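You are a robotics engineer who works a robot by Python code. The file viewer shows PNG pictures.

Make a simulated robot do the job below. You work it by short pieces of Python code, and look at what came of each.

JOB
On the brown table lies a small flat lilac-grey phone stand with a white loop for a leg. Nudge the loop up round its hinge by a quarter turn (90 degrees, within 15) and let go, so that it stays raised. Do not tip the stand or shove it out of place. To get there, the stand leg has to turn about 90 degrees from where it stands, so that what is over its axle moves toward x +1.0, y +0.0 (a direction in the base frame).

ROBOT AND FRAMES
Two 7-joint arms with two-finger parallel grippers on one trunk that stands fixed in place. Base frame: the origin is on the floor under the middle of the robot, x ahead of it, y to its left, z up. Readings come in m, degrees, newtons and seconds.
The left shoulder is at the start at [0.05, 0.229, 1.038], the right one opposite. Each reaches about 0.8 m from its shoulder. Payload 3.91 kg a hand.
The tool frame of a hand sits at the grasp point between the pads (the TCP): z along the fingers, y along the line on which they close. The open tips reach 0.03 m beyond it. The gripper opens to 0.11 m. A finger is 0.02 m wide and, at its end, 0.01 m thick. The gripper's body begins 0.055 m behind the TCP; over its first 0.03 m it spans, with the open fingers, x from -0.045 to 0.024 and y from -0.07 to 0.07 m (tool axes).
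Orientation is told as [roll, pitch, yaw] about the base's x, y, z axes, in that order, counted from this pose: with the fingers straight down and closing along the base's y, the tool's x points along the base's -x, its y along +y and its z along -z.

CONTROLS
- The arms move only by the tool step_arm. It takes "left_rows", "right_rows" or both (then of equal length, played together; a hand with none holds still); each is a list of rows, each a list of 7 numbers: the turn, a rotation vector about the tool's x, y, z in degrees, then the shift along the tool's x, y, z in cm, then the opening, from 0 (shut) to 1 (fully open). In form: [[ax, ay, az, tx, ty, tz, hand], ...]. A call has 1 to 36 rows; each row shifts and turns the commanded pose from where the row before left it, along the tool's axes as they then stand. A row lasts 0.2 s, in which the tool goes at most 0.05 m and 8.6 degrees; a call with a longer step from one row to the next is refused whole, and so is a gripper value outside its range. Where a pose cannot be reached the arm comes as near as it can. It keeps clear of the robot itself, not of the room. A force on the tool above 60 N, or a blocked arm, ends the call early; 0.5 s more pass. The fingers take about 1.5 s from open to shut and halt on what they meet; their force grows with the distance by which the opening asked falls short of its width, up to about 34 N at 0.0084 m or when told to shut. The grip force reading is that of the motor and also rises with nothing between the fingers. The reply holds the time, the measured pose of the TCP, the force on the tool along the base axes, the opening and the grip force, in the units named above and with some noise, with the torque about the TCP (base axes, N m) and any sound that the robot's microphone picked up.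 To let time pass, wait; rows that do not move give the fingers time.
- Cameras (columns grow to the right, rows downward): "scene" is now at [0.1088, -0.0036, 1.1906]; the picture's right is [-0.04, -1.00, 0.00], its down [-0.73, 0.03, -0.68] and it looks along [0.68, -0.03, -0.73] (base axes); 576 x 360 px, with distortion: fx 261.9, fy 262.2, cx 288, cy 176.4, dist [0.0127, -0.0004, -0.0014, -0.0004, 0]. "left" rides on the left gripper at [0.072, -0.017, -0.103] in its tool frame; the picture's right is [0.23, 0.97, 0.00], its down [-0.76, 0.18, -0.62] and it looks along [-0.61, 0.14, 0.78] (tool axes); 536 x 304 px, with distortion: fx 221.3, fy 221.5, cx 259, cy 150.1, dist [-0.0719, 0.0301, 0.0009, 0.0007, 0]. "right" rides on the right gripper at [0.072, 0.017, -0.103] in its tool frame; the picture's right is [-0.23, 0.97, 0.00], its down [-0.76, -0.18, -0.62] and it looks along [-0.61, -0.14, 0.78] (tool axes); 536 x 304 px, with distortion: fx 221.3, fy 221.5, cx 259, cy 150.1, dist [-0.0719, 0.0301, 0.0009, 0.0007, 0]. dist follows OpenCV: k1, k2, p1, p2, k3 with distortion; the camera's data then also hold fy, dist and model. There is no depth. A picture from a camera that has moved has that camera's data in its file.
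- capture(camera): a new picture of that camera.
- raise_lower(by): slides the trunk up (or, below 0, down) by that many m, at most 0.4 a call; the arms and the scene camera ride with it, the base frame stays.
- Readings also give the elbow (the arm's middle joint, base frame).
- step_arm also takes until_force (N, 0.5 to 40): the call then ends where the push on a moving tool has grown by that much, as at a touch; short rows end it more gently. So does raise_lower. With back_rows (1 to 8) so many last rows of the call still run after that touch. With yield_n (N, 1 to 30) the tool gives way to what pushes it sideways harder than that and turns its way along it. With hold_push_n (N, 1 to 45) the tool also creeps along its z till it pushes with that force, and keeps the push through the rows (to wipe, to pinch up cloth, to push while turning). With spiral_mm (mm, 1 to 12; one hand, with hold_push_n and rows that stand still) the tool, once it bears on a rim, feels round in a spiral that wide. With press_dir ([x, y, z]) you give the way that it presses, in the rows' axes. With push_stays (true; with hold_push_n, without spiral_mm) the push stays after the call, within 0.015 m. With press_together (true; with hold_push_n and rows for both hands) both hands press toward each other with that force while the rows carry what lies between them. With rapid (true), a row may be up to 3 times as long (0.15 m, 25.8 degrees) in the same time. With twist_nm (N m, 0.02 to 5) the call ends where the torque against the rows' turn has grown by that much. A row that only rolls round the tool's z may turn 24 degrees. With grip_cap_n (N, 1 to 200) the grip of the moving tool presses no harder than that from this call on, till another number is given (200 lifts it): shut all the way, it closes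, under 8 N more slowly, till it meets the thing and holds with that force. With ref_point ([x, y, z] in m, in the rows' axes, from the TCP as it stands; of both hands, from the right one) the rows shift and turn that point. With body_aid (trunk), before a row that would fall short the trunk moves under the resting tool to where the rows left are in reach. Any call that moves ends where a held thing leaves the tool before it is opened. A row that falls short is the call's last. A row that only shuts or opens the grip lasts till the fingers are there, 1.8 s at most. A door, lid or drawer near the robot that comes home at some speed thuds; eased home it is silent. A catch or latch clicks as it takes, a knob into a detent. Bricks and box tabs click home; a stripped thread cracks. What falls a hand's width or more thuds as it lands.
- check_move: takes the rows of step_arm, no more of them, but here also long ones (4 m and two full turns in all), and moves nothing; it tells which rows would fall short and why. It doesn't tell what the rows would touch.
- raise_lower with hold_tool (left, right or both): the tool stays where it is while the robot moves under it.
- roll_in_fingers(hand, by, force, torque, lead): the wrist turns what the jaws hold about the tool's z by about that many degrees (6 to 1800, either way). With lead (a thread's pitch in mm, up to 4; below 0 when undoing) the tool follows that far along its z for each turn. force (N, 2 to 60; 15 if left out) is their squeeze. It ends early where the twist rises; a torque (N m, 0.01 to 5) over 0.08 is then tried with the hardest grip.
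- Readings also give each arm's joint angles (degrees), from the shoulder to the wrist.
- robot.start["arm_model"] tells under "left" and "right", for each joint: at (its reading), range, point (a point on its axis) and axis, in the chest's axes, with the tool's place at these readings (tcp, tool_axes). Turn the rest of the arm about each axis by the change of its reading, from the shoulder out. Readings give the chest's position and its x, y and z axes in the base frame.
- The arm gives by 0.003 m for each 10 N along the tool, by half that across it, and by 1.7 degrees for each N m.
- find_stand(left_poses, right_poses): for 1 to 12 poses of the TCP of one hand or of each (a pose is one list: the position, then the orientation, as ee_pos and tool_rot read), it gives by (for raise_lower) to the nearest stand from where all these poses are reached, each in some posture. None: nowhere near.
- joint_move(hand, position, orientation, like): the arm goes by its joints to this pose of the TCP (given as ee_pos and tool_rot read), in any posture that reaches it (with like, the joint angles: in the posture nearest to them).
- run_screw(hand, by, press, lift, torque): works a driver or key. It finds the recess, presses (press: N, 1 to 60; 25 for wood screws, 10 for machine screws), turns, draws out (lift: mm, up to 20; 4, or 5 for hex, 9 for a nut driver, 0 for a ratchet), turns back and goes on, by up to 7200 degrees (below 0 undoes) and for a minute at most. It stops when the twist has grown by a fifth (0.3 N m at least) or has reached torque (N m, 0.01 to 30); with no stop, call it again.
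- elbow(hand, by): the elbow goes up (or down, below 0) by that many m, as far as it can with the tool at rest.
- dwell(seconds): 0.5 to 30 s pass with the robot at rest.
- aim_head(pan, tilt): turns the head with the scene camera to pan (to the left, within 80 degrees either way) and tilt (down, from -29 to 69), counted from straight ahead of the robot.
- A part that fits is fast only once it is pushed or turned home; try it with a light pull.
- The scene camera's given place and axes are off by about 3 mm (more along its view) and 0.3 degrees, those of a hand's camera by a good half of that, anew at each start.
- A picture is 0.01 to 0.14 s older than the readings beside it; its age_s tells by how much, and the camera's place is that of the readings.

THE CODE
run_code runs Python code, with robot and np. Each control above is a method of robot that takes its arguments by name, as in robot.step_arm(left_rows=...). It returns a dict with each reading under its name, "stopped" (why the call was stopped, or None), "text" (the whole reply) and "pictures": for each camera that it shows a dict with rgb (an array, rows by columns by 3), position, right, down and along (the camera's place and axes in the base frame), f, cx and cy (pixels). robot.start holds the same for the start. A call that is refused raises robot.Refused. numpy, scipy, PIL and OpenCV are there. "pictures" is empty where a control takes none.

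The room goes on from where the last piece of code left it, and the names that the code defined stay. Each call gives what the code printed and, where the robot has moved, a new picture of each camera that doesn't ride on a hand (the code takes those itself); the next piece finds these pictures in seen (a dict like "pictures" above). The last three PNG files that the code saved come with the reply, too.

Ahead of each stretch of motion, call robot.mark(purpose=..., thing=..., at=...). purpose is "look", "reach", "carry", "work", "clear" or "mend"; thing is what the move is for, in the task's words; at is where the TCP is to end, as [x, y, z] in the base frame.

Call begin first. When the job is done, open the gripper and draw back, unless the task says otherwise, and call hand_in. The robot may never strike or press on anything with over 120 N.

Request:
begin()

```text
The code runs in /workdir/runs/start0.
time: 0.0
left_ee_pos: [0.5165, 0.2962, 0.9419]
left_tool_rot: [0.0, 0.0, 0.1]
left_wrist_force: [-0.6, 0.4, -0.3]
left_ft_torque: [-0.01, -0.02, -0.03]
left_finger_gap: 0.1099
left_gripper_force: 0.0
left_joint angles: [79.7, 44.6, -56.3, 84.0, 79.0, -115.2, 34.8]
left_elbow: [0.2815, 0.4372, 1.009]
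right_ee_pos: [0.5395, -0.2022, 0.9973]
right_tool_rot: [0.1, 0.0, 0.0]
right_wrist_force: [0.4, -0.4, 0.5]
right_ft_torque: [-0.03, -0.01, 0.0]
right_finger_gap: 0.1101
right_gripper_force: 0.0
right_joint angles: [93.1, 30.6, -66.1, 73.4, 85.1, -115.2, 42.3]
right_elbow: [0.3234, -0.3737, 1.0597]
trunk travel left (down, up): [-0.258, 0.245]
chest position: [-0.0011, 0.0012, 1.038]
chest axes: [[1.0, -0.0002, 0.0], [0.0002, 1.0, 0.0], [0.0, 0.0, 1.0]]
head pan, tilt: [-2.6, 47.1]
at 0 s; pictures: scene
```

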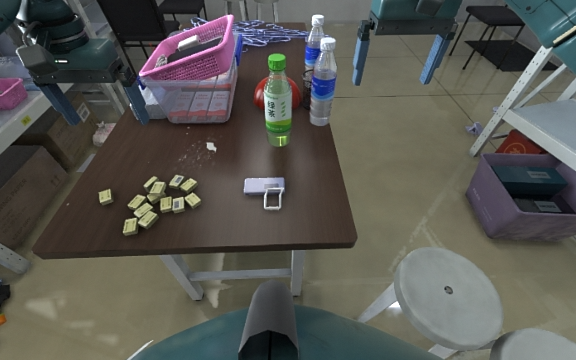

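```python
from PIL import Image
import cv2
print(robot.start.keys())
for k,v in robot.start.items():
    if k not in('pictures','text'): print(k,v)
P=robot.start['pictures']
for c in P: print(c,{k:v for k,v in P[c].items() if k!='rgb'})
sc=robot.capture(camera='scene')['pictures']['scene']
L=robot.capture(camera='left')['pictures']['left']
R=robot.capture(camera='right')['pictures']['right']
def crop(p,box,s,name):
    im=Image.fromarray(p['rgb']).crop(box); im=im.resize((im.width*s,im.height*s),Image.BICUBIC); im.save(name)
crop(sc,(225,160,305,225),12,'a.png')
crop(L,(0,0,536,304),2,'b.png')
crop(R,(0,0,536,304),2,'c.png')
```

```text
dict_keys(['stopped', 'text', 'time', 'left_ee_pos', 'left_tool_rot', 'left_wrist_force', 'left_ft_torque', 'left_finger_gap', 'left_gripper_force', 'left_joint angles', 'left_elbow', 'right_ee_pos', 'right_tool_rot', 'right_wrist_force', 'right_ft_torque', 'right_finger_gap', 'right_gripper_force', 'right_joint angles', 'right_elbow', 'trunk travel left (down, up)', 'chest position', 'chest axes', 'head pan, tilt', 'pictures', 'arm_model'])
stopped None
time 0.0
left_ee_pos [0.5165, 0.2962, 0.9419]
left_tool_rot [0.0, 0.0, 0.1]
left_wrist_force [-0.6, 0.4, -0.3]
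left_ft_torque [-0.01, -0.02, -0.03]
left_finger_gap 0.1099
left_gripper_force 0.0
left_joint angles [79.7, 44.6, -56.3, 84.0, 79.0, -115.2, 34.8]
left_elbow [0.2815, 0.4372, 1.009]
right_ee_pos [0.5395, -0.2022, 0.9973]
right_tool_rot [0.1, 0.0, 0.0]
right_wrist_force [0.4, -0.4, 0.5]
right_ft_torque [-0.03, -0.01, 0.0]
right_finger_gap 0.1101
right_gripper_force 0.0
right_joint angles [93.1, 30.6, -66.1, 73.4, 85.1, -115.2, 42.3]
right_elbow [0.3234, -0.3737, 1.0597]
trunk travel left (down, up) [-0.258, 0.245]
chest position [-0.0011, 0.0012, 1.038]
chest axes [[1.0, -0.0002, 0.0], [0.0002, 1.0, 0.0], [0.0, 0.0, 1.0]]
head pan, tilt [-2.6, 47.1]
arm_model {'left': {'at': [79.67, 44.59, -56.32, 84.02, 79.0, -115.17, 34.8], 'range': [[-66.0, 170.0], [-23.0, 147.0], [-147.0, 147.0], [2.0, 144.0], [-164.0, 164.0], [-115.0, 115.0], [-172.0, 172.0]], 'point': [[0.05, 0.1646, 0.0], [0.05, 0.229, 0.0], [0.1152, 0.2943, -0.0119], [0.2807, 0.4348, -0.0308], [0.3646, 0.4004, 0.0066], [0.5162, 0.2951, 0.0933], [0.5162, 0.2951, 0.0383]], 'axis': [[0.0, -1.0, 0.0], [0.1794, 0.0, 0.9838], [-0.7006, -0.7021, 0.1277], [0.2338, -0.3949, -0.8885], [-0.7435, 0.5162, -0.4251], [-0.5704, -0.8213, 0.0002], [0.0003, 0.0001, 1.0]], 'slides': [False, False, False, False, False, False, False], 'tcp': [0.5162, 0.2951, -0.0967], 'tool_axes': [[-1.0, -0.0003, 0.0003], [-0.0003, 1.0, -0.0001], [-0.0003, -0.0001, -1.0]]}, 'right': {'at': [93.12, 30.6, -66.12, 73.45, 85.09, -115.17, 42.33], 'range': [[-66.0, 170.0], [-23.0, 147.0], [-147.0, 147.0], [2.0, 144.0], [-164.0, 164.0], [-115.0, 115.0], [-172.0, 172.0]], 'point': [[0.05, -0.1646, 0.0], [0.05, -0.229, 0.0], [0.1299, -0.2763, 0.0044], [0.3253, -0.3711, 0.0231], [0.4035, -0.3268, 0.0624], [0.54, -0.2025, 0.1491], [0.54, -0.2025, 0.0941]], 'axis':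 [[0.0, -1.0, 0.0], [0.0544, 0.0, -0.9985], [0.8595, -0.509, 0.0469], [-0.2556, -0.3485, 0.9018], [0.6692, 0.6094, 0.4252], [0.6733, -0.7394, 0.0], [-0.0001, -0.0001, -1.0]], 'slides': [False, False, False, False, False, False, False], 'tcp': [0.54, -0.2025, -0.0409], 'tool_axes': [[-1.0, 0.0002, 0.0001], [0.0002, 1.0, -0.0001], [-0.0001, -0.0001, -1.0]]}}
scene {'position': array([ 0.1088, -0.0036,  1.1906]), 'right': array([-0.0448, -0.999 ,  0.    ]), 'down': array([-0.7317,  0.0328, -0.6809]), 'along': array([ 0.6802, -0.0305, -0.7324]), 'f': 261.9, 'cx': 288.0, 'cy': 176.4, 'fy': 262.2, 'dist': array([ 0.0127, -0.0004, -0.0014, -0.0004,  0.    ]), 'model': 'radial', 'age_s': 0.095}
right {'position': array([ 0.4692, -0.1861,  1.1   ]), 'right': array([0.226 , 0.9742, 0.0012]), 'down': array([ 0.7616, -0.1775,  0.6232]), 'along': array([ 0.6074, -0.14  , -0.782 ]), 'f': 221.3, 'cx': 259.0, 'cy': 150.1, 'fy': 221.5, 'dist': array([-0.0719,  0.0301,  0.0009,  0.0007,  0.    ]), 'model': 'radial', 'age_s': 0.095}
left {'position': array([0.4442, 0.2767, 1.0439]), 'right': array([-2.271e-01,  9.738e-01, -1.000e-04]), 'down': array([0.7606, 0.1774, 0.6246]), 'along': array([ 0.6082,  0.1417, -0.7811]), 'f': 221.3, 'cx': 259.0, 'cy': 150.1, 'fy': 221.5, 'dist': array([-0.0719,  0.0301,  0.0009,  0.0007,  0.    ]), 'model': 'radial', 'age_s': 0.097}
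at 0 s; pictures: a.png, b.png, c.png
```

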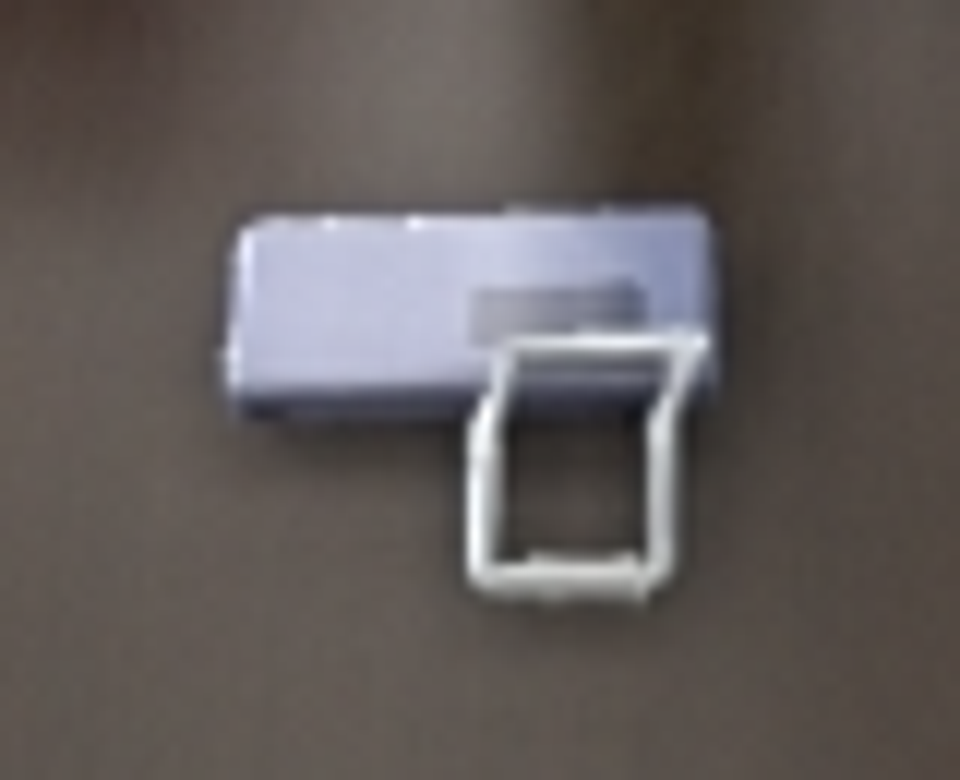

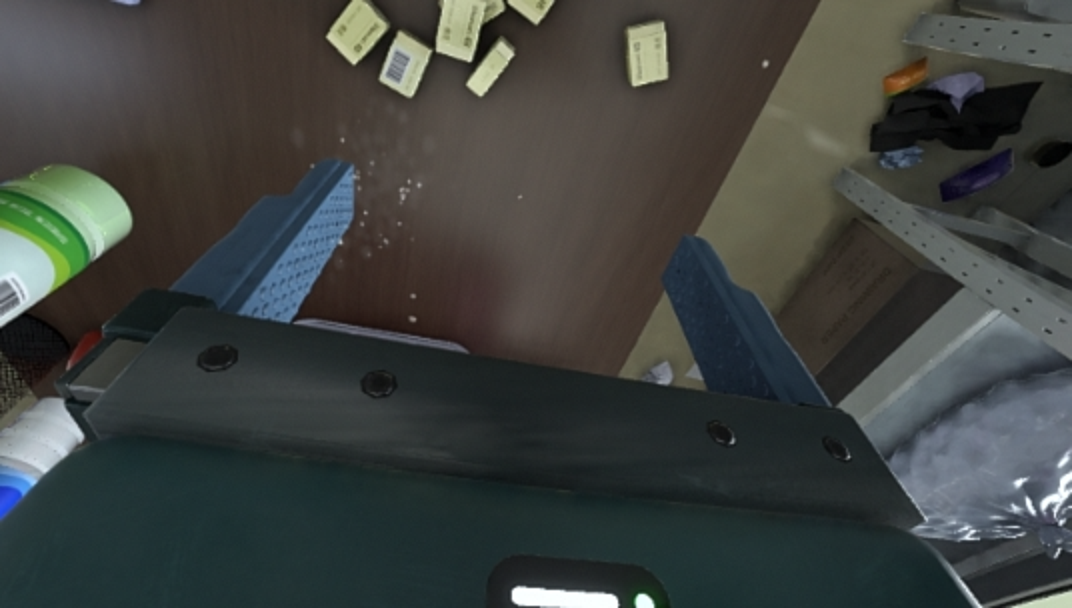

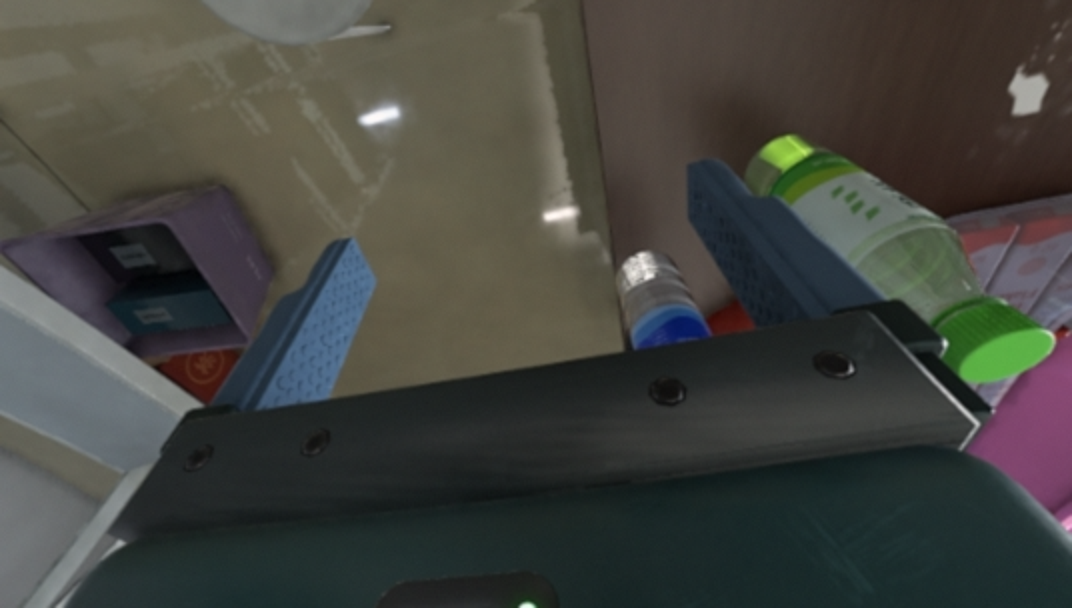

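```python
def K(p): return np.array([[p['f'],0,p['cx']],[0,p['fy'],p['cy']],[0,0,1.]])
def ray(p,u,v):
    x,y=cv2.undistortPoints(np.array([[[u,v]]],float),K(p),np.array(p['dist'],float))[0,0]
    d=x*np.array(p['right'])+y*np.array(p['down'])+np.array(p['along']); return np.array(p['position'],float),d/np.linalg.norm(d)
def onz(p,u,v,z):
    o,d=ray(p,u,v); return o+d*(z-o[2])/d[2]
def proj(p,X):
    X=np.atleast_2d(X)-np.array(p['position']); Rm=np.array([p['right'],p['down'],p['along']])
    c=X@Rm.T
    return cv2.projectPoints(c,np.zeros(3),np.zeros(3),K(p),np.array(p['dist'],float))[0][:,0]
def tri(*obs):
    A=np.zeros((3,3));b=np.zeros(3)
    for p,u,v in obs:
        o,d=ray(p,u,v);M=np.eye(3)-np.outer(d,d);A+=M;b+=M@o
    X=np.linalg.solve(A,b)
    return X,[ (proj(p,X)[0]-[u,v]).round(1) for p,u,v in obs]
def avg(cam,n=8):
    ps=[robot.capture(camera=cam)['pictures'][cam] for i in range(n)]
    p=dict(ps[0]); p['rgb']=np.mean([q['rgb'].astype(float) for q in ps],0).round().astype(np.uint8)
    for k in('position','right','down','along'): p[k]=np.mean([q[k] for q in ps],0)
    return p
sc=avg('scene');L=avg('left');R=avg('right')
crop(sc,(80,120,320,260),5,'a.png')
crop(L,(130,0,400,170),4,'b.png')
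crop(R,(356,0,536,120),5,'c.png')
```

```text
at 0 s; pictures: a.png, b.png, c.png
```

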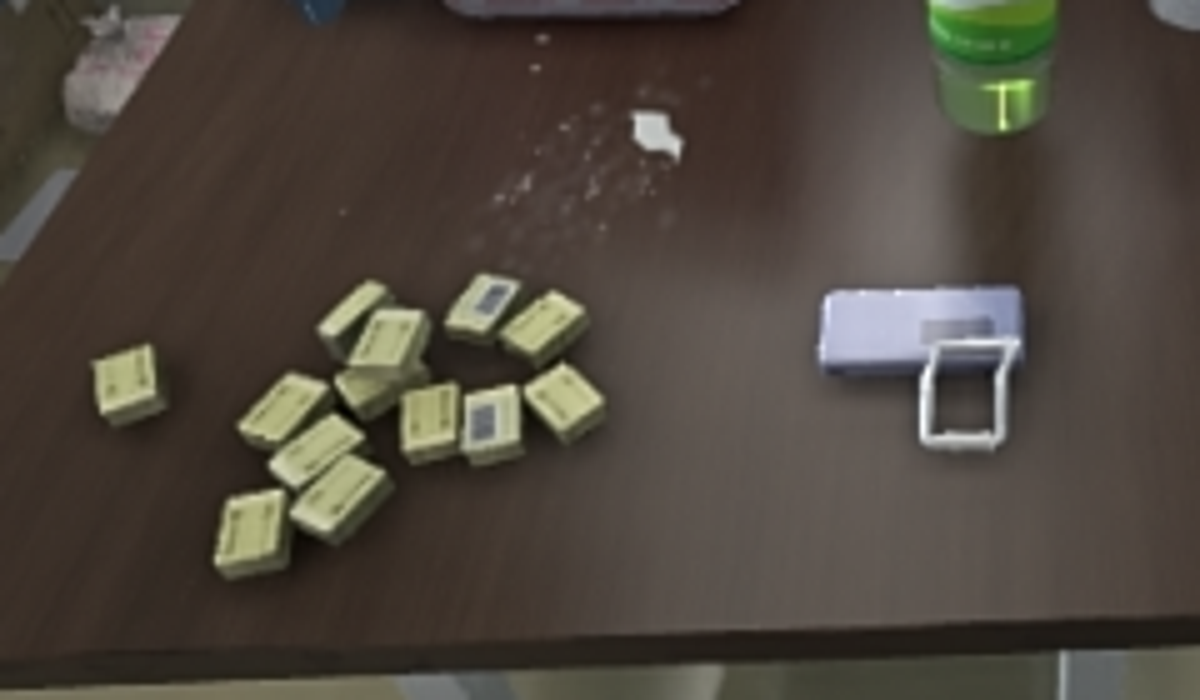

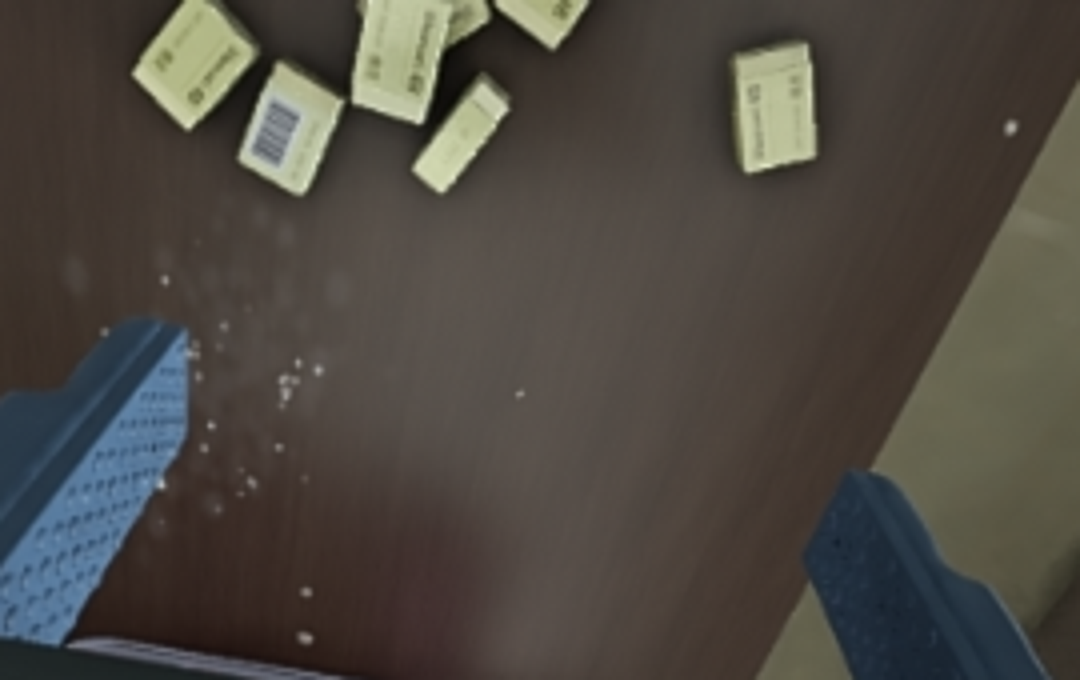

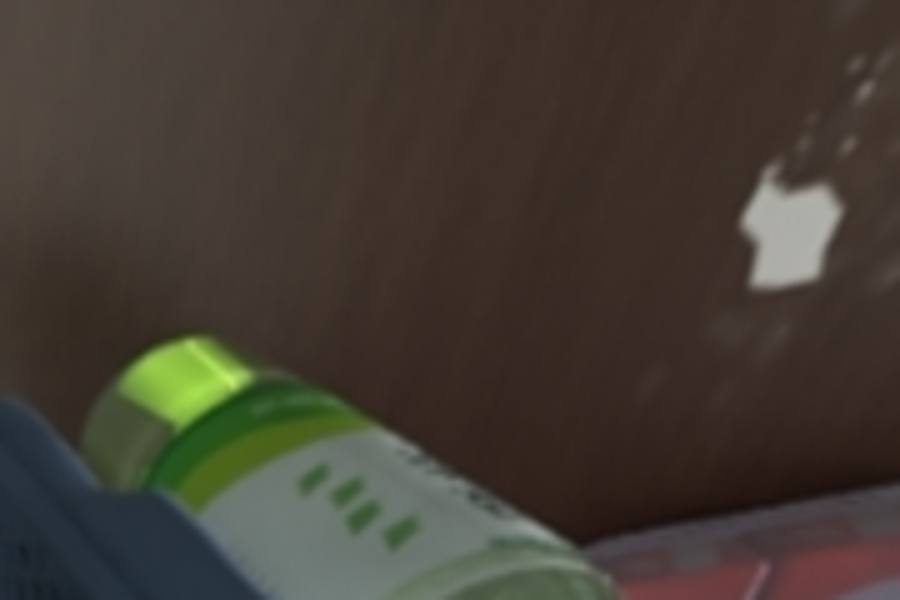

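```python
def px(box,s,x,y): return (box[0]+(x+.5)/s-.5, box[1]+(y+.5)/s-.5)
a=lambda x,y:(sc,*px((80,120),5,x,y)); b=lambda x,y:(L,*px((130,0),4,x,y)); c=lambda x,y:(R,*px((356,0),5,x,y))
print(tri(a(343,211),b(520,394)))
print(tri(a(535,68),b(306,592)))
print(tri(a(542,38),b(305,638)))
print(tri(a(603,228),b(165,280)))
print(tri(a(655,133),c(790,232)))
print(tri(a(493,298),b(276,133)))
```

```text
(array([0.5773179 , 0.30930927, 0.75390401]), [array([ 0.3, -0.2]), array([ 0.5, -0.4])])
(array([0.68438172, 0.24231395, 0.75399144]), [array([ 0.1, -0.1]), array([ 0.1, -0.2])])
(array([0.70974884, 0.24388135, 0.75463944]), [array([ 0. , -0.1]), array([ 0. , -0.1])])
(array([0.56415263, 0.18494407, 0.75089261]), [array([ 0.3, -0.4]), array([ 0.7, -0.7])])
(array([0.63211083, 0.17157903, 0.74993797]), [array([0.1, 0.1]), array([0.2, 0.1])])
(array([0.50876644, 0.22015404, 0.76292796]), [array([ 0.2, -0.2]), array([ 0.4, -0.3])])
at 0 s; pictures: none, as the robot has not moved
```

```python
crop(sc,(235,168,295,218),18,'a.png')
s=lambda x,y:px((225,160),12,x,y)
for n,(x,y),z in [('top FL',(243,218),.764),('top FR',(712,208),.764),('top NL',(228,388),.764),('top NR',(718,380),.764),('bot NL',(235,418),.752),('hingeL',(505,348),.766),('hingeR',(700,340),.766),('endL',(478,585),.757),('endR',(665,585),.757),('kneeL',(485,420),.76),('kneeR',(662,415),.76)]:
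    print(n,onz(sc,*s(x,y),z).round(4))
for n,uv in [('bottle near',(279,147)),('tableNR',(355,240)),('tableNL',(35,252)),('water',(320,126))]:
    print(n,onz(sc,*uv,.752).round(3))
```

```text
top FL [0.5053 0.0743 0.764 ]
top FR [ 0.504  -0.0122  0.764 ]
top NL [0.4647 0.0742 0.764 ]
top NR [ 0.4627 -0.0118  0.764 ]
bot NL [0.4677 0.0747 0.752 ]
hingeL [0.4701 0.0256 0.766 ]
hingeR [ 0.4704 -0.0089  0.766 ]
endL [0.4254 0.0302 0.757 ]
endR [ 0.424  -0.0014  0.757 ]
kneeL [0.4587 0.0294 0.76  ]
kneeR [ 0.4585 -0.0017  0.76  ]
bottle near [ 0.619 -0.004  0.752]
tableNR [ 0.349 -0.139  0.752]
tableNL [0.352 0.437 0.752]
water [ 0.703 -0.119  0.752]
at 0 s; pictures: a.png
```

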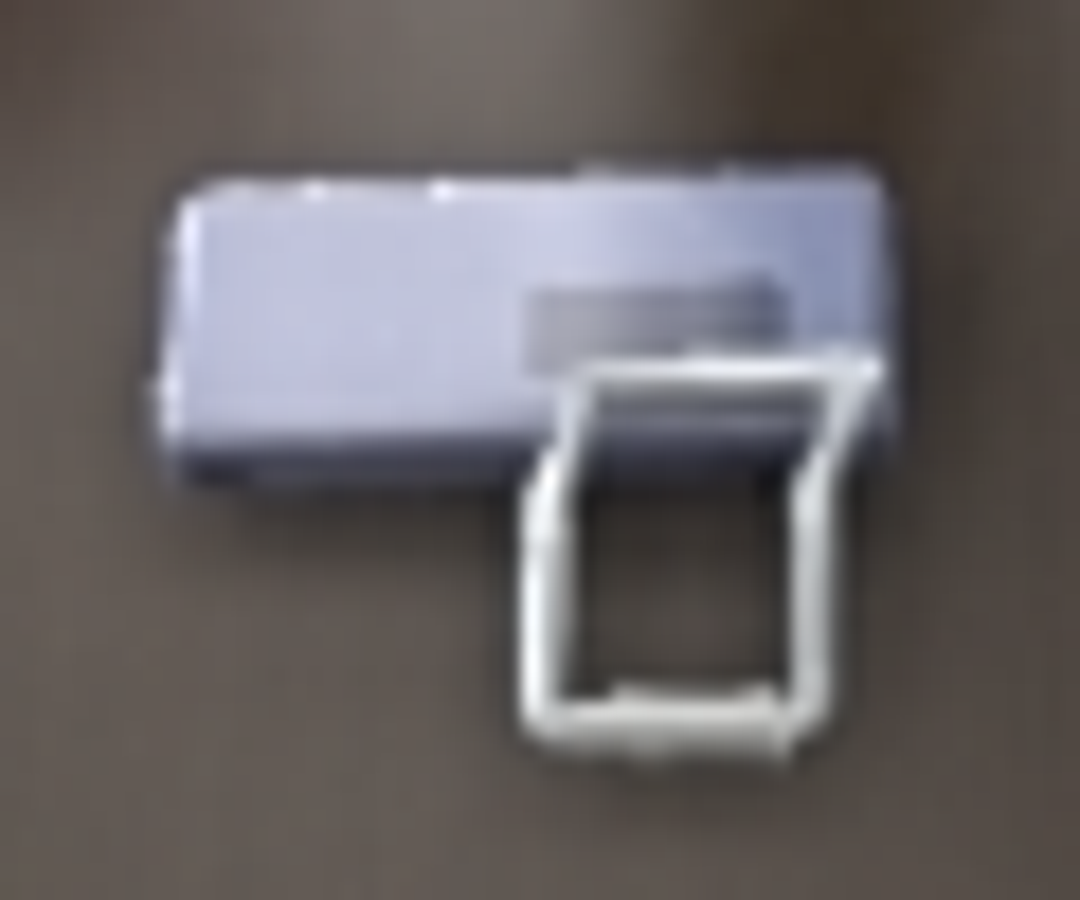

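```python
from scipy.spatial.transform import Rotation as Rot, Slerp
R0=np.diag([-1.,1,-1])
def Rof(rpy): return Rot.from_euler('xyz',rpy,degrees=True).as_matrix()@R0
def rows_from(p0,Ra,poses):
    rows=[];p=np.array(p0,float);Rc=Ra
    for q,Rq,g in poses:
        rv=Rot.from_matrix(Rc.T@Rq).as_rotvec(degrees=True); t=Rc.T@(np.array(q)-p)*100
        rows.append([*map(float,rv),*map(float,t),float(g)]);p=np.array(q,float);Rc=Rq
    return rows
def line(p0,Ra,g0,p1,Rb,g1,n):
    sl=Slerp([0,1],Rot.from_matrix([Ra,Rb]))
    return [(np.array(p0)+(np.array(p1)-p0)*t,sl(t).as_matrix(),g0+(g1-g0)*t) for t in np.linspace(0,1,n+1)[1:]]
def arc(p0,Ra,H,ax,angs,g):
    out=[]
    for an in angs:
        Q=Rot.from_rotvec(np.array(ax)*an,degrees=True).as_matrix(); out.append((H+Q@(p0-H),Q@Ra,g))
    return out
p0=np.array(robot.start['right_ee_pos']);Ra=Rof(robot.start['right_tool_rot'])
for th in (55,62,68):
    pA=np.array([.41,-.08,.85]);RA=Rof([0,-30,0])
    pB=np.array([.385,.013,.80]);RB=Rof([0,-th,0])
    pC=np.array([.418,.013,.778])
    poses=line(p0,Ra,1,pA,RA,.7,8)+line(pA,RA,.7,pB,RB,.5,6)+line(pB,RB,.5,pC,RB,.5,2)+arc(pC,RB,np.array([.47,.013,.766]),[0,1,0],np.arange(7.5,91,7.5),.3)
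    print(th,robot.check_move(right_rows=rows_from(p0,Ra,poses))['text'])
print(tri((sc,277,57),(R,502,174)))
```

```text
55 every row is in reach
62 every row is in reach
68 every row is in reach
(array([ 0.64909098, -0.00546578,  0.96505957]), [array([-0. , -0.2]), array([-0.3, -0.3])])
at 0 s; pictures: scene
```

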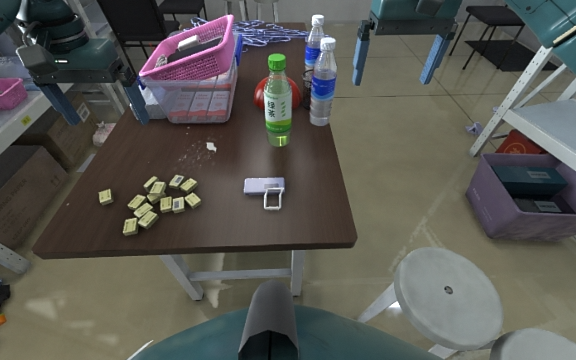

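```python
def camat(p,Rm):
    c=dict(R); c['position']=np.array(p)+Rm@[.072,.017,-.103]; c['right']=Rm@[-.226,.974,0]; c['down']=Rm@[-.7616,-.1775,-.6232]; c['along']=Rm@[-.6074,-.14,.782]; return c
pts=np.array([[.425,.03,.758],[.425,0,.758],[.47,.026,.766],[.47,-.009,.766],[.505,.074,.764],[.505,-.012,.764]])
for p,th in [([.415,-.06,.85],32),([.415,-.05,.84],35),([.41,-.05,.83],38),([.385,.013,.80],62),([.39,.013,.795],62)]:
    print(p,th,proj(camat(p,Rof([0,-th,0])),pts).round(0).tolist())
```

```text
[0.415, -0.06, 0.85] 32 [[367.0, 6.0], [325.0, 15.0], [352.0, 58.0], [314.0, 67.0], [392.0, 71.0], [309.0, 87.0]]
[0.415, -0.05, 0.84] 35 [[358.0, 13.0], [315.0, 23.0], [344.0, 64.0], [304.0, 72.0], [386.0, 74.0], [301.0, 91.0]]
[0.41, -0.05, 0.83] 38 [[361.0, 24.0], [318.0, 34.0], [346.0, 72.0], [306.0, 80.0], [387.0, 79.0], [302.0, 96.0]]
[0.385, 0.013, 0.8] 62 [[276.0, 69.0], [236.0, 79.0], [275.0, 87.0], [238.0, 95.0], [321.0, 79.0], [242.0, 96.0]]
[0.39, 0.013, 0.795] 62 [[277.0, 75.0], [236.0, 85.0], [276.0, 92.0], [238.0, 100.0], [322.0, 83.0], [242.0, 100.0]]
at 0 s; pictures: none, as the robot has not moved
```

```python
cmd={'p':p0.copy(),'R':Ra.copy(),'g':1.0}
def go(poses,**kw):
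    r=robot.step_arm(right_rows=rows_from(cmd['p'],cmd['R'],poses),**kw)
    cmd['p'],cmd['R'],cmd['g']=np.array(poses[-1][0],float),poses[-1][1],poses[-1][2]
    print(r['stopped'],{k:v for k,v in r.items() if k.startswith('right') or k in('time','chest position') or 'sound' in k})
    return r
robot.mark(purpose='reach',thing='white loop of the phone stand',at=[.418,.013,.778])
r=go(line(cmd['p'],cmd['R'],1,[.41,-.05,.83],Rof([0,-40,0]),.65,9))
R1=avg('right');S1=avg('scene')
crop(R1,(0,0,536,304),2,'a.png')
crop(R1,(280,0,420,115),8,'b.png')
```

```text
None {'time': 2.3, 'right_ee_pos': [0.4109, -0.0509, 0.8316], 'right_tool_rot': [0.3, -40.2, -0.5], 'right_wrist_force': [-0.1, -0.2, 0.6], 'right_ft_torque': [-0.01, 0.0, -0.01], 'right_finger_gap': 0.0719, 'right_gripper_force': 0.1, 'right_joint angles': [80.2, 26.1, -93.9, 128.2, 38.6, -97.2, 100.6], 'right_elbow': [0.336, -0.3446, 0.9845], "right joints allow a turn about the tool's z of": [140.0, -320.0], 'chest position': [0.0003, 0.0006, 1.0368]}
at 2 s; pictures: scene, a.png, b.png
```

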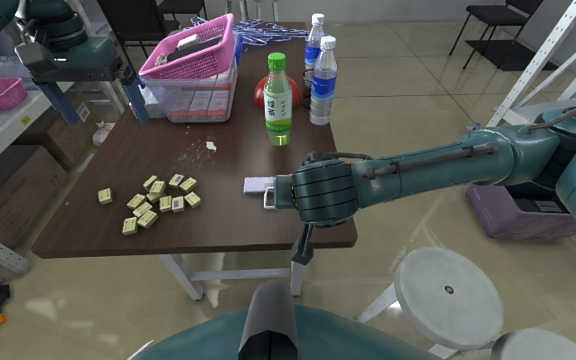

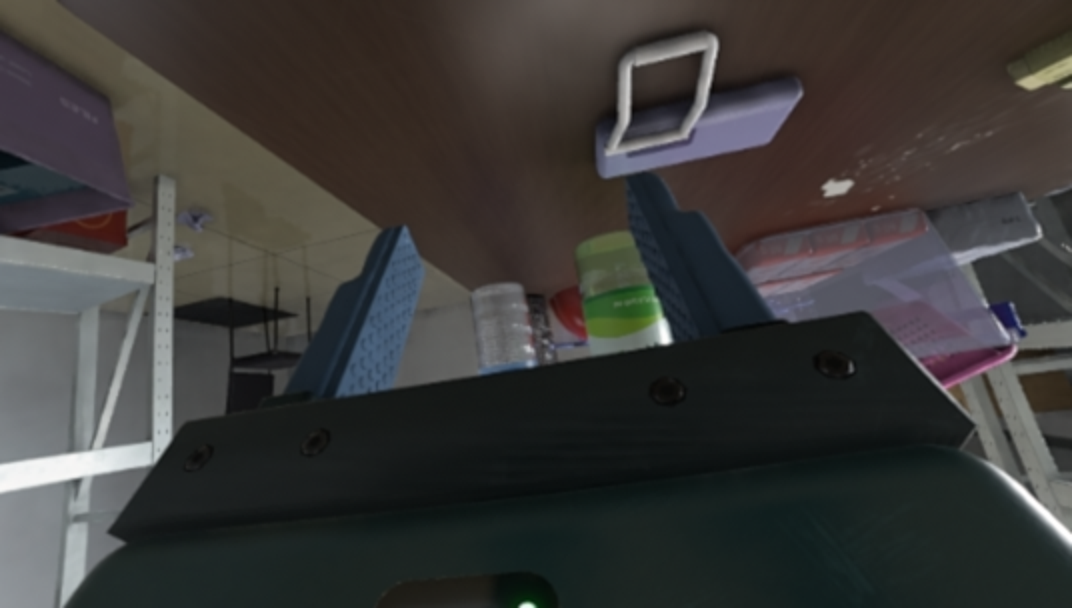

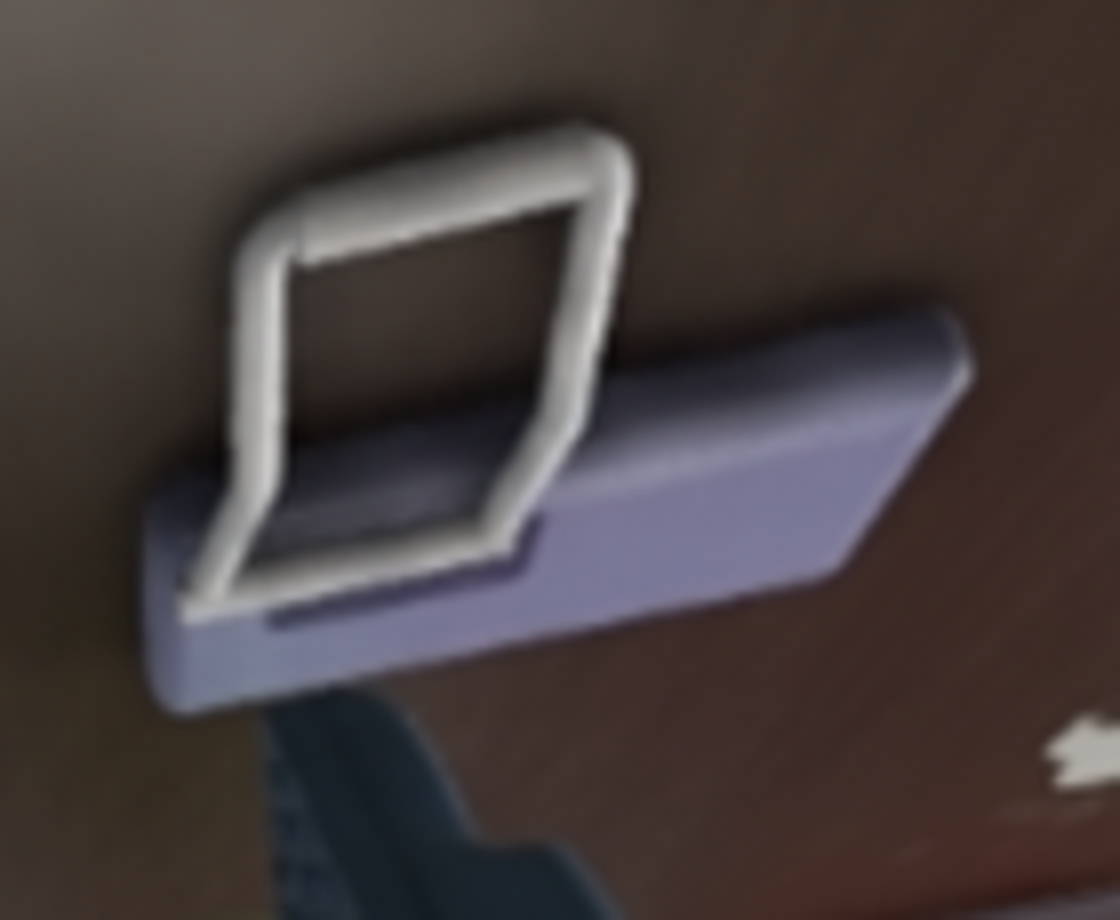

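```python
a=lambda x,y:(sc,*px((235,168),18,x,y)); b=lambda x,y:(R1,*px((280,0),8,x,y))
obs={'hingeL':[a(580,380),b(500,537)],'hingeR':[a(878,368),b(183,610)],'kneeL':[a(548,480),b(562,420)],'kneeR':[a(815,470),b(255,490)],
'endL':[a(540,718),b(607,160)],'endR':[a(810,712),b(265,245)],'endM':[a(675,722),b(440,195)],'FR':[a(885,170),b(175,715)],'FL':[a(195,185),b(838,572)],'NL':[a(162,435),b(972,375)]}
for k,o in obs.items():
    X,e=tri(*o);print(k,X.round(4),e)
print(tri((sc,*px((80,120),5,655,133)),(R,*px((356,0),5,790,232)),(R1,418.5,93.2)))
print({k:v for k,v in R1.items() if k!='rgb'})
crop(S1,(230,140,390,280),6,'a.png')
```

```text
hingeL [0.4762 0.0248 0.7595] [array([ 0.5, -0.3]), array([ 1.2, -0.9])]
hingeR [ 0.475  -0.0111  0.7608] [array([ 0.6, -0.2]), array([ 1.3, -0.7])]
kneeL [0.4644 0.0296 0.7544] [array([ 0.1, -0.1]), array([ 0.2, -0.2])]
kneeR [ 0.465  -0.0026  0.7541] [array([ 0.3, -0.1]), array([ 0.7, -0.5])]
endL [0.4366 0.0304 0.7455] [array([ 0.2, -0.2]), array([ 0.7, -0.8])]
endR [ 0.4349 -0.0014  0.7471] [array([ 0.4, -0.3]), array([ 1.1, -1. ])]
endM [0.4345 0.0146 0.7466] [array([ 0.3, -0.2]), array([ 0.8, -0.9])]
FR [ 0.5102 -0.0121  0.7571] [array([ 0.1, -0. ]), array([ 0.2, -0.1])]
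FL [0.5127 0.0747 0.7555] [array([-0.1,  0. ]), array([-0.1,  0.1])]
NL [0.4739 0.076  0.7539] [array([ 0.1, -0.1]), array([ 0.3, -0.3])]
(array([0.63367835, 0.17264575, 0.74726729]), [array([-0. ,  0.5]), array([-1.2,  0.6]), array([0.7, 0.8])])
{'position': array([ 0.2879, -0.0342,  0.8614]), 'right': array([0.1778, 0.9725, 0.1504]), 'down': array([ 0.179 , -0.1822,  0.9668]), 'along': array([ 0.9677, -0.1449, -0.2065]), 'f': 221.3, 'cx': 259.0, 'cy': 150.1, 'fy': 221.5, 'dist': array([-0.0719,  0.0301,  0.0009,  0.0007,  0.    ]), 'model': 'radial', 'age_s': 0.092}
at 2 s; pictures: a.png
```

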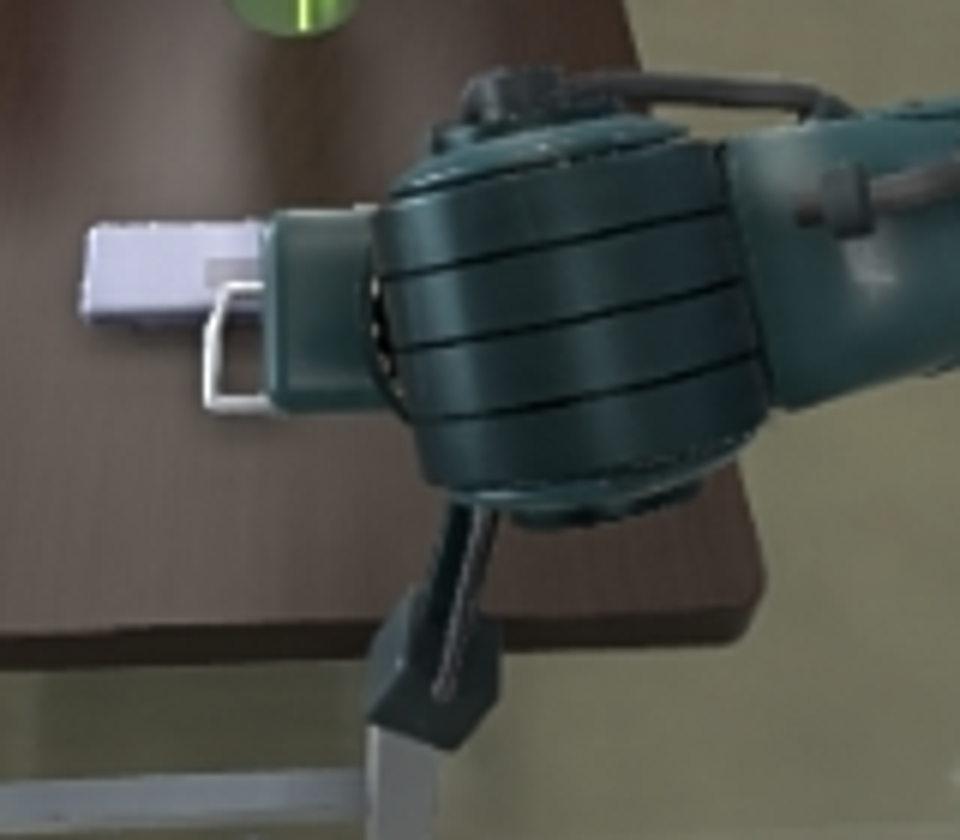

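```python
poses=line(cmd['p'],cmd['R'],cmd['g'],[.398,.014,.792],Rof([0,-62,0]),.5,5)
print(robot.check_move(right_rows=rows_from(cmd['p'],cmd['R'],poses))['text'])
r=go(poses)
R2=avg('right');S2=avg('scene')
crop(R2,(0,0,536,304),2,'a.png')
crop(R2,(200,40,350,140),8,'b.png')
print({k:v for k,v in R2.items() if k!='rgb'})
```

```text
every row is in reach
None {'time': 3.9, 'right_ee_pos': [0.3992, 0.0146, 0.7912], 'right_tool_rot': [-0.4, -61.9, 0.2], 'right_wrist_force': [-0.1, 1.1, 0.7], 'right_ft_torque': [-0.01, -0.03, 0.0], 'right_finger_gap': 0.0544, 'right_gripper_force': 0.1, 'right_joint angles': [74.0, 8.2, -110.5, 119.1, 9.0, -107.2, 113.1], 'right_elbow': [0.3447, -0.2525, 0.9477], "right joints allow a turn about the tool's z of": [120.0, -160.0], 'chest position': [-0.0005, 0.0, 1.0377]}
{'position': array([0.2755, 0.0311, 0.7725]), 'right': array([0.1097, 0.9741, 0.1977]), 'down': array([-0.1912, -0.1744,  0.9659]), 'along': array([ 0.9754, -0.1437,  0.1672]), 'f': 221.3, 'cx': 259.0, 'cy': 150.1, 'fy': 221.5, 'dist': array([-0.0719,  0.0301,  0.0009,  0.0007,  0.    ]), 'model': 'radial', 'age_s': 0.084}
at 4 s; pictures: scene, a.png, b.png
```

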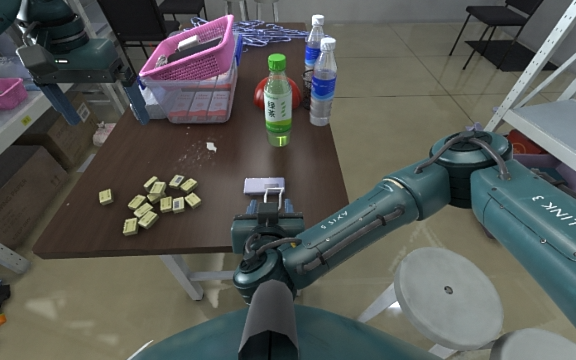

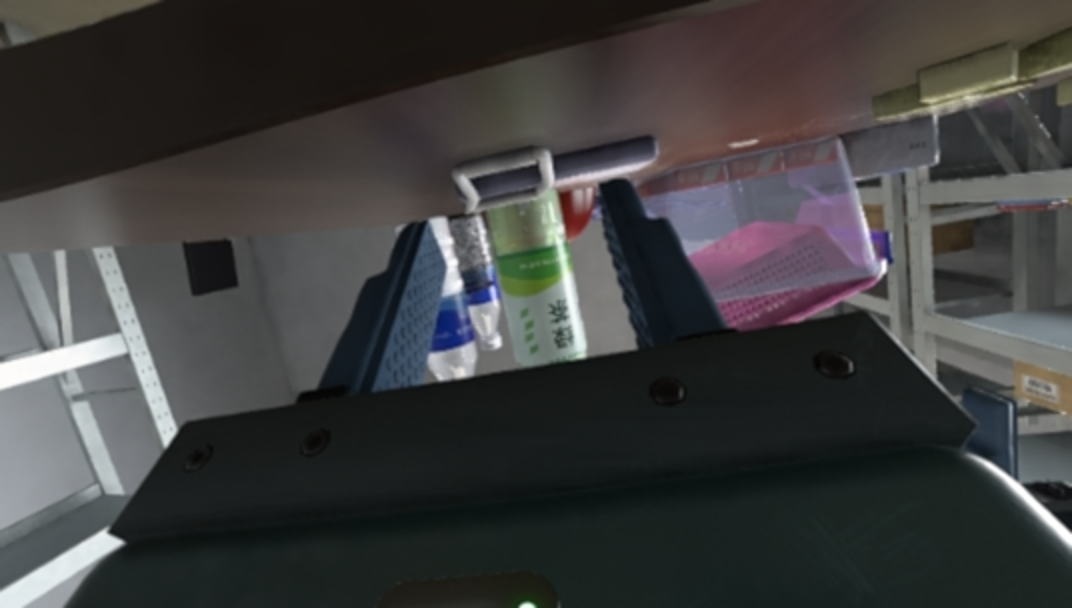

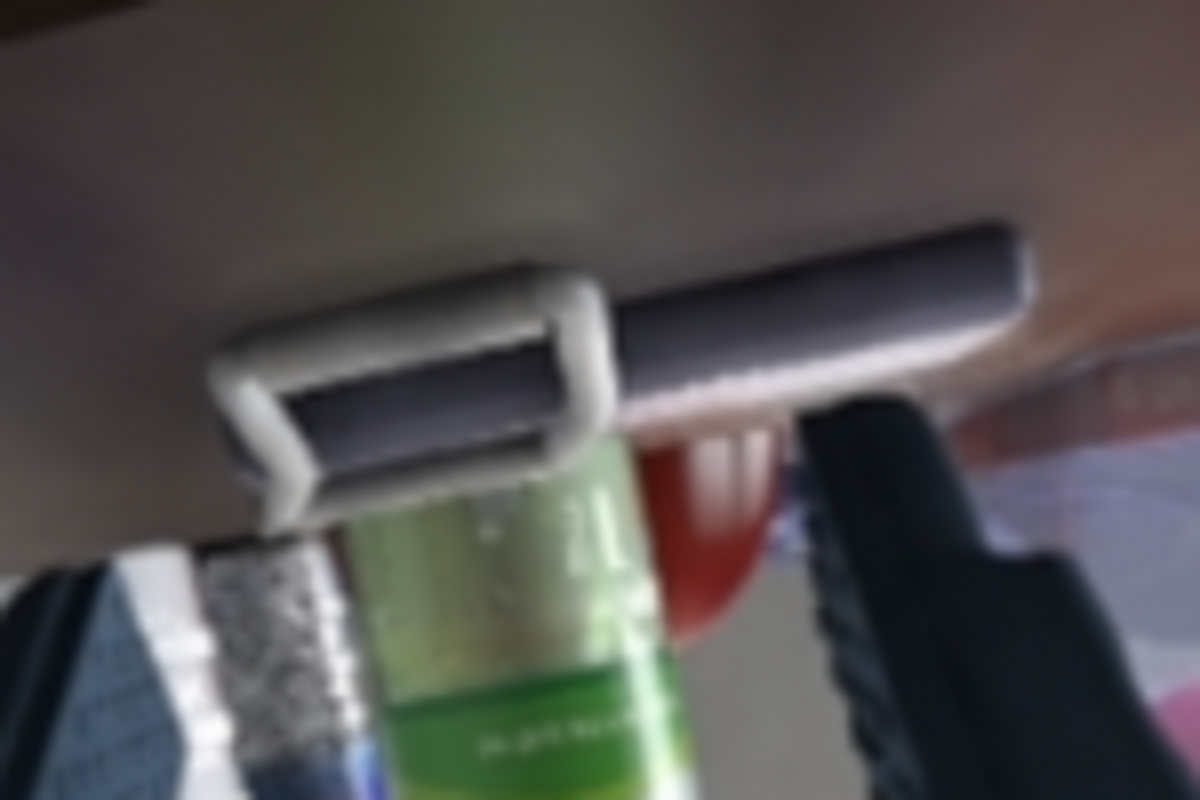

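```python
c=lambda x,y:(R2,*px((200,40),8,x,y))
o2={'hingeL':c(555,455),'hingeR':c(265,520),'kneeL':c(590,410),'kneeR':c(295,472),'endL':c(578,298),'endR':c(235,372),'endM':c(405,332),'NL':c(1032,290)}
for k in o2:
    X,e=tri(*obs[k],o2[k]);print(k,'all',X.round(4),e)
    print('   sc+R2',tri(obs[k][0],o2[k])[0].round(4),'  R1+R2',tri(obs[k][1],o2[k])[0].round(4),tri(obs[k][1],o2[k])[1])
w=[(sc,*px((80,120),5,655,133)),(R,*px((356,0),5,790,232)),(R1,418.5,93.2),(R2,371.5,71.7)]
print(tri(*w));print(tri(*w[1:]))
def onx(p,u,v,x):
    o,d=ray(p,u,v); return o+d*(x-o[0])/d[0]
def ony(p,u,v,y):
    o,d=ray(p,u,v); return o+d*(y-o[1])/d[1]
print('base bottom',onx(*c(800,262),.469),'top',onx(*c(820,368),.469),'end bottom',onx(*c(400,295),.43),'end top',onx(*c(415,367),.43))
# fingertips in tool frame from the three openings
T=camat([0,0,0],np.eye(3))
def show(p,box,s,name,pts,cam=None):
    im=np.array(Image.fromarray(p['rgb']).crop(box).resize(((box[2]-box[0])*s,(box[3]-box[1])*s),Image.BICUBIC))
    im=(255*(im/255.)**.7).astype(np.uint8)
    for u,v in proj(cam or p,np.array(pts,float)):
        cv2.circle(im,(int((u-box[0]+.5)*s),int((v-box[1]+.5)*s)),3,(255,0,0),-1)
    Image.fromarray(im).save(name)
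show(R,(90,60,420,220),4,'a.png',[[x,sg*.055,z] for sg in(1,-1) for x in(-.01,-.005,0,.005,.01) for z in(.03,.02,.01,0)],T)
show(R2,(150,60,380,200),5,'b.png',[[x,sg*.0272,z] for sg in(1,-1) for x in(-.01,-.005,0,.005,.01) for z in(.03,.02,.01,0)],T)
pc=np.array(r['right_ee_pos']);Rc=Rof(r['right_tool_rot'])
show(S2,(220,165,320,240),10,'c.png',[pc+Rc@[x,sg*.0272,z] for sg in(1,-1) for x in(-.005,.005) for z in(.03,)])
```

```text
hingeL all [0.4733 0.0228 0.7615] [array([1.3, 0.1]), array([ 0.1, -0.2]), array([ 3.2, -0.2])]
   sc+R2 [0.4732 0.0228 0.7615]   R1+R2 [0.4712 0.0211 0.762 ] [array([-1.3, -0.5]), array([1.3, 0.6])]
hingeR all [ 0.4735 -0.0119  0.7617] [array([0.9, 0. ]), array([ 0.8, -0.4]), array([1.5, 0. ])]
   sc+R2 [ 0.473  -0.0114  0.7618]   R1+R2 [ 0.4736 -0.0129  0.7617] [array([-0.4, -0.2]), array([0.4, 0.2])]
kneeL all [0.4601 0.0274 0.7581] [array([1. , 0.4]), array([-0.2,  1.2]), array([ 2.7, -0.6])]
   sc+R2 [0.4607 0.0273 0.7584]   R1+R2 [0.4563 0.0259 0.759 ] [array([-0.9, -0.3]), array([0.9, 0.4])]
kneeR all [ 0.4602 -0.004   0.7581] [array([1. , 0.4]), array([0.3, 0.8]), array([ 2.3, -0.4])]
   sc+R2 [ 0.4604 -0.004   0.7584]   R1+R2 [ 0.4575 -0.005   0.7586] [array([-0.6, -0.3]), array([0.6, 0.3])]
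endL all [0.4318 0.0283 0.7507] [array([1.1, 0.1]), array([1.2, 0.8]), array([ 2., -1.])]
   sc+R2 [0.4316 0.0286 0.7513]   R1+R2 [0.4299 0.0269 0.7513] [array([0., 0.]), array([-0.,  0.])]
endR all [ 0.4312 -0.0024  0.7508] [array([0.9, 0.1]), array([ 1.1, -0. ]), array([ 1.6, -0.3])]
   sc+R2 [ 0.4307 -0.002   0.7512]   R1+R2 [ 0.4307 -0.0034  0.751 ] [array([-0.1, -0. ]), array([0.1, 0.1])]
endM all [0.4305 0.0131 0.7507] [array([0.9, 0.1]), array([1. , 0.3]), array([ 1.8, -0.5])]
   sc+R2 [0.4302 0.0134 0.7511]   R1+R2 [0.4295 0.0121 0.751 ] [array([-0.2, -0.1]), array([0.2, 0.1])]
NL all [0.4732 0.0746 0.7546] [array([ 0.7, -0. ]), array([-0.7,  0.2]), array([ 2.4, -0.2])]
   sc+R2 [0.4736 0.0744 0.7543]   R1+R2 [0.4711 0.0731 0.7552] [array([-1.3, -0.3]), array([1.2, 0.6])]
(array([0.63384903, 0.1719543 , 0.74705934]), [array([0.3, 0.5]), array([-2. ,  0.9]), array([0.1, 0.8]), array([1.5, 0.3])])
(array([0.63287697, 0.17129654, 0.74697587]), [array([-2.2,  0.3]), array([-0. ,  0.6]), array([1.3, 0.2])])
base bottom [0.469      0.04905723 0.74714905] top [0.469      0.04923894 0.75816198] end bottom [0.43       0.01211462 0.74780649] end top [0.43       0.01215944 0.75392805]
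at 4 s; pictures: a.png, b.png, c.png
```

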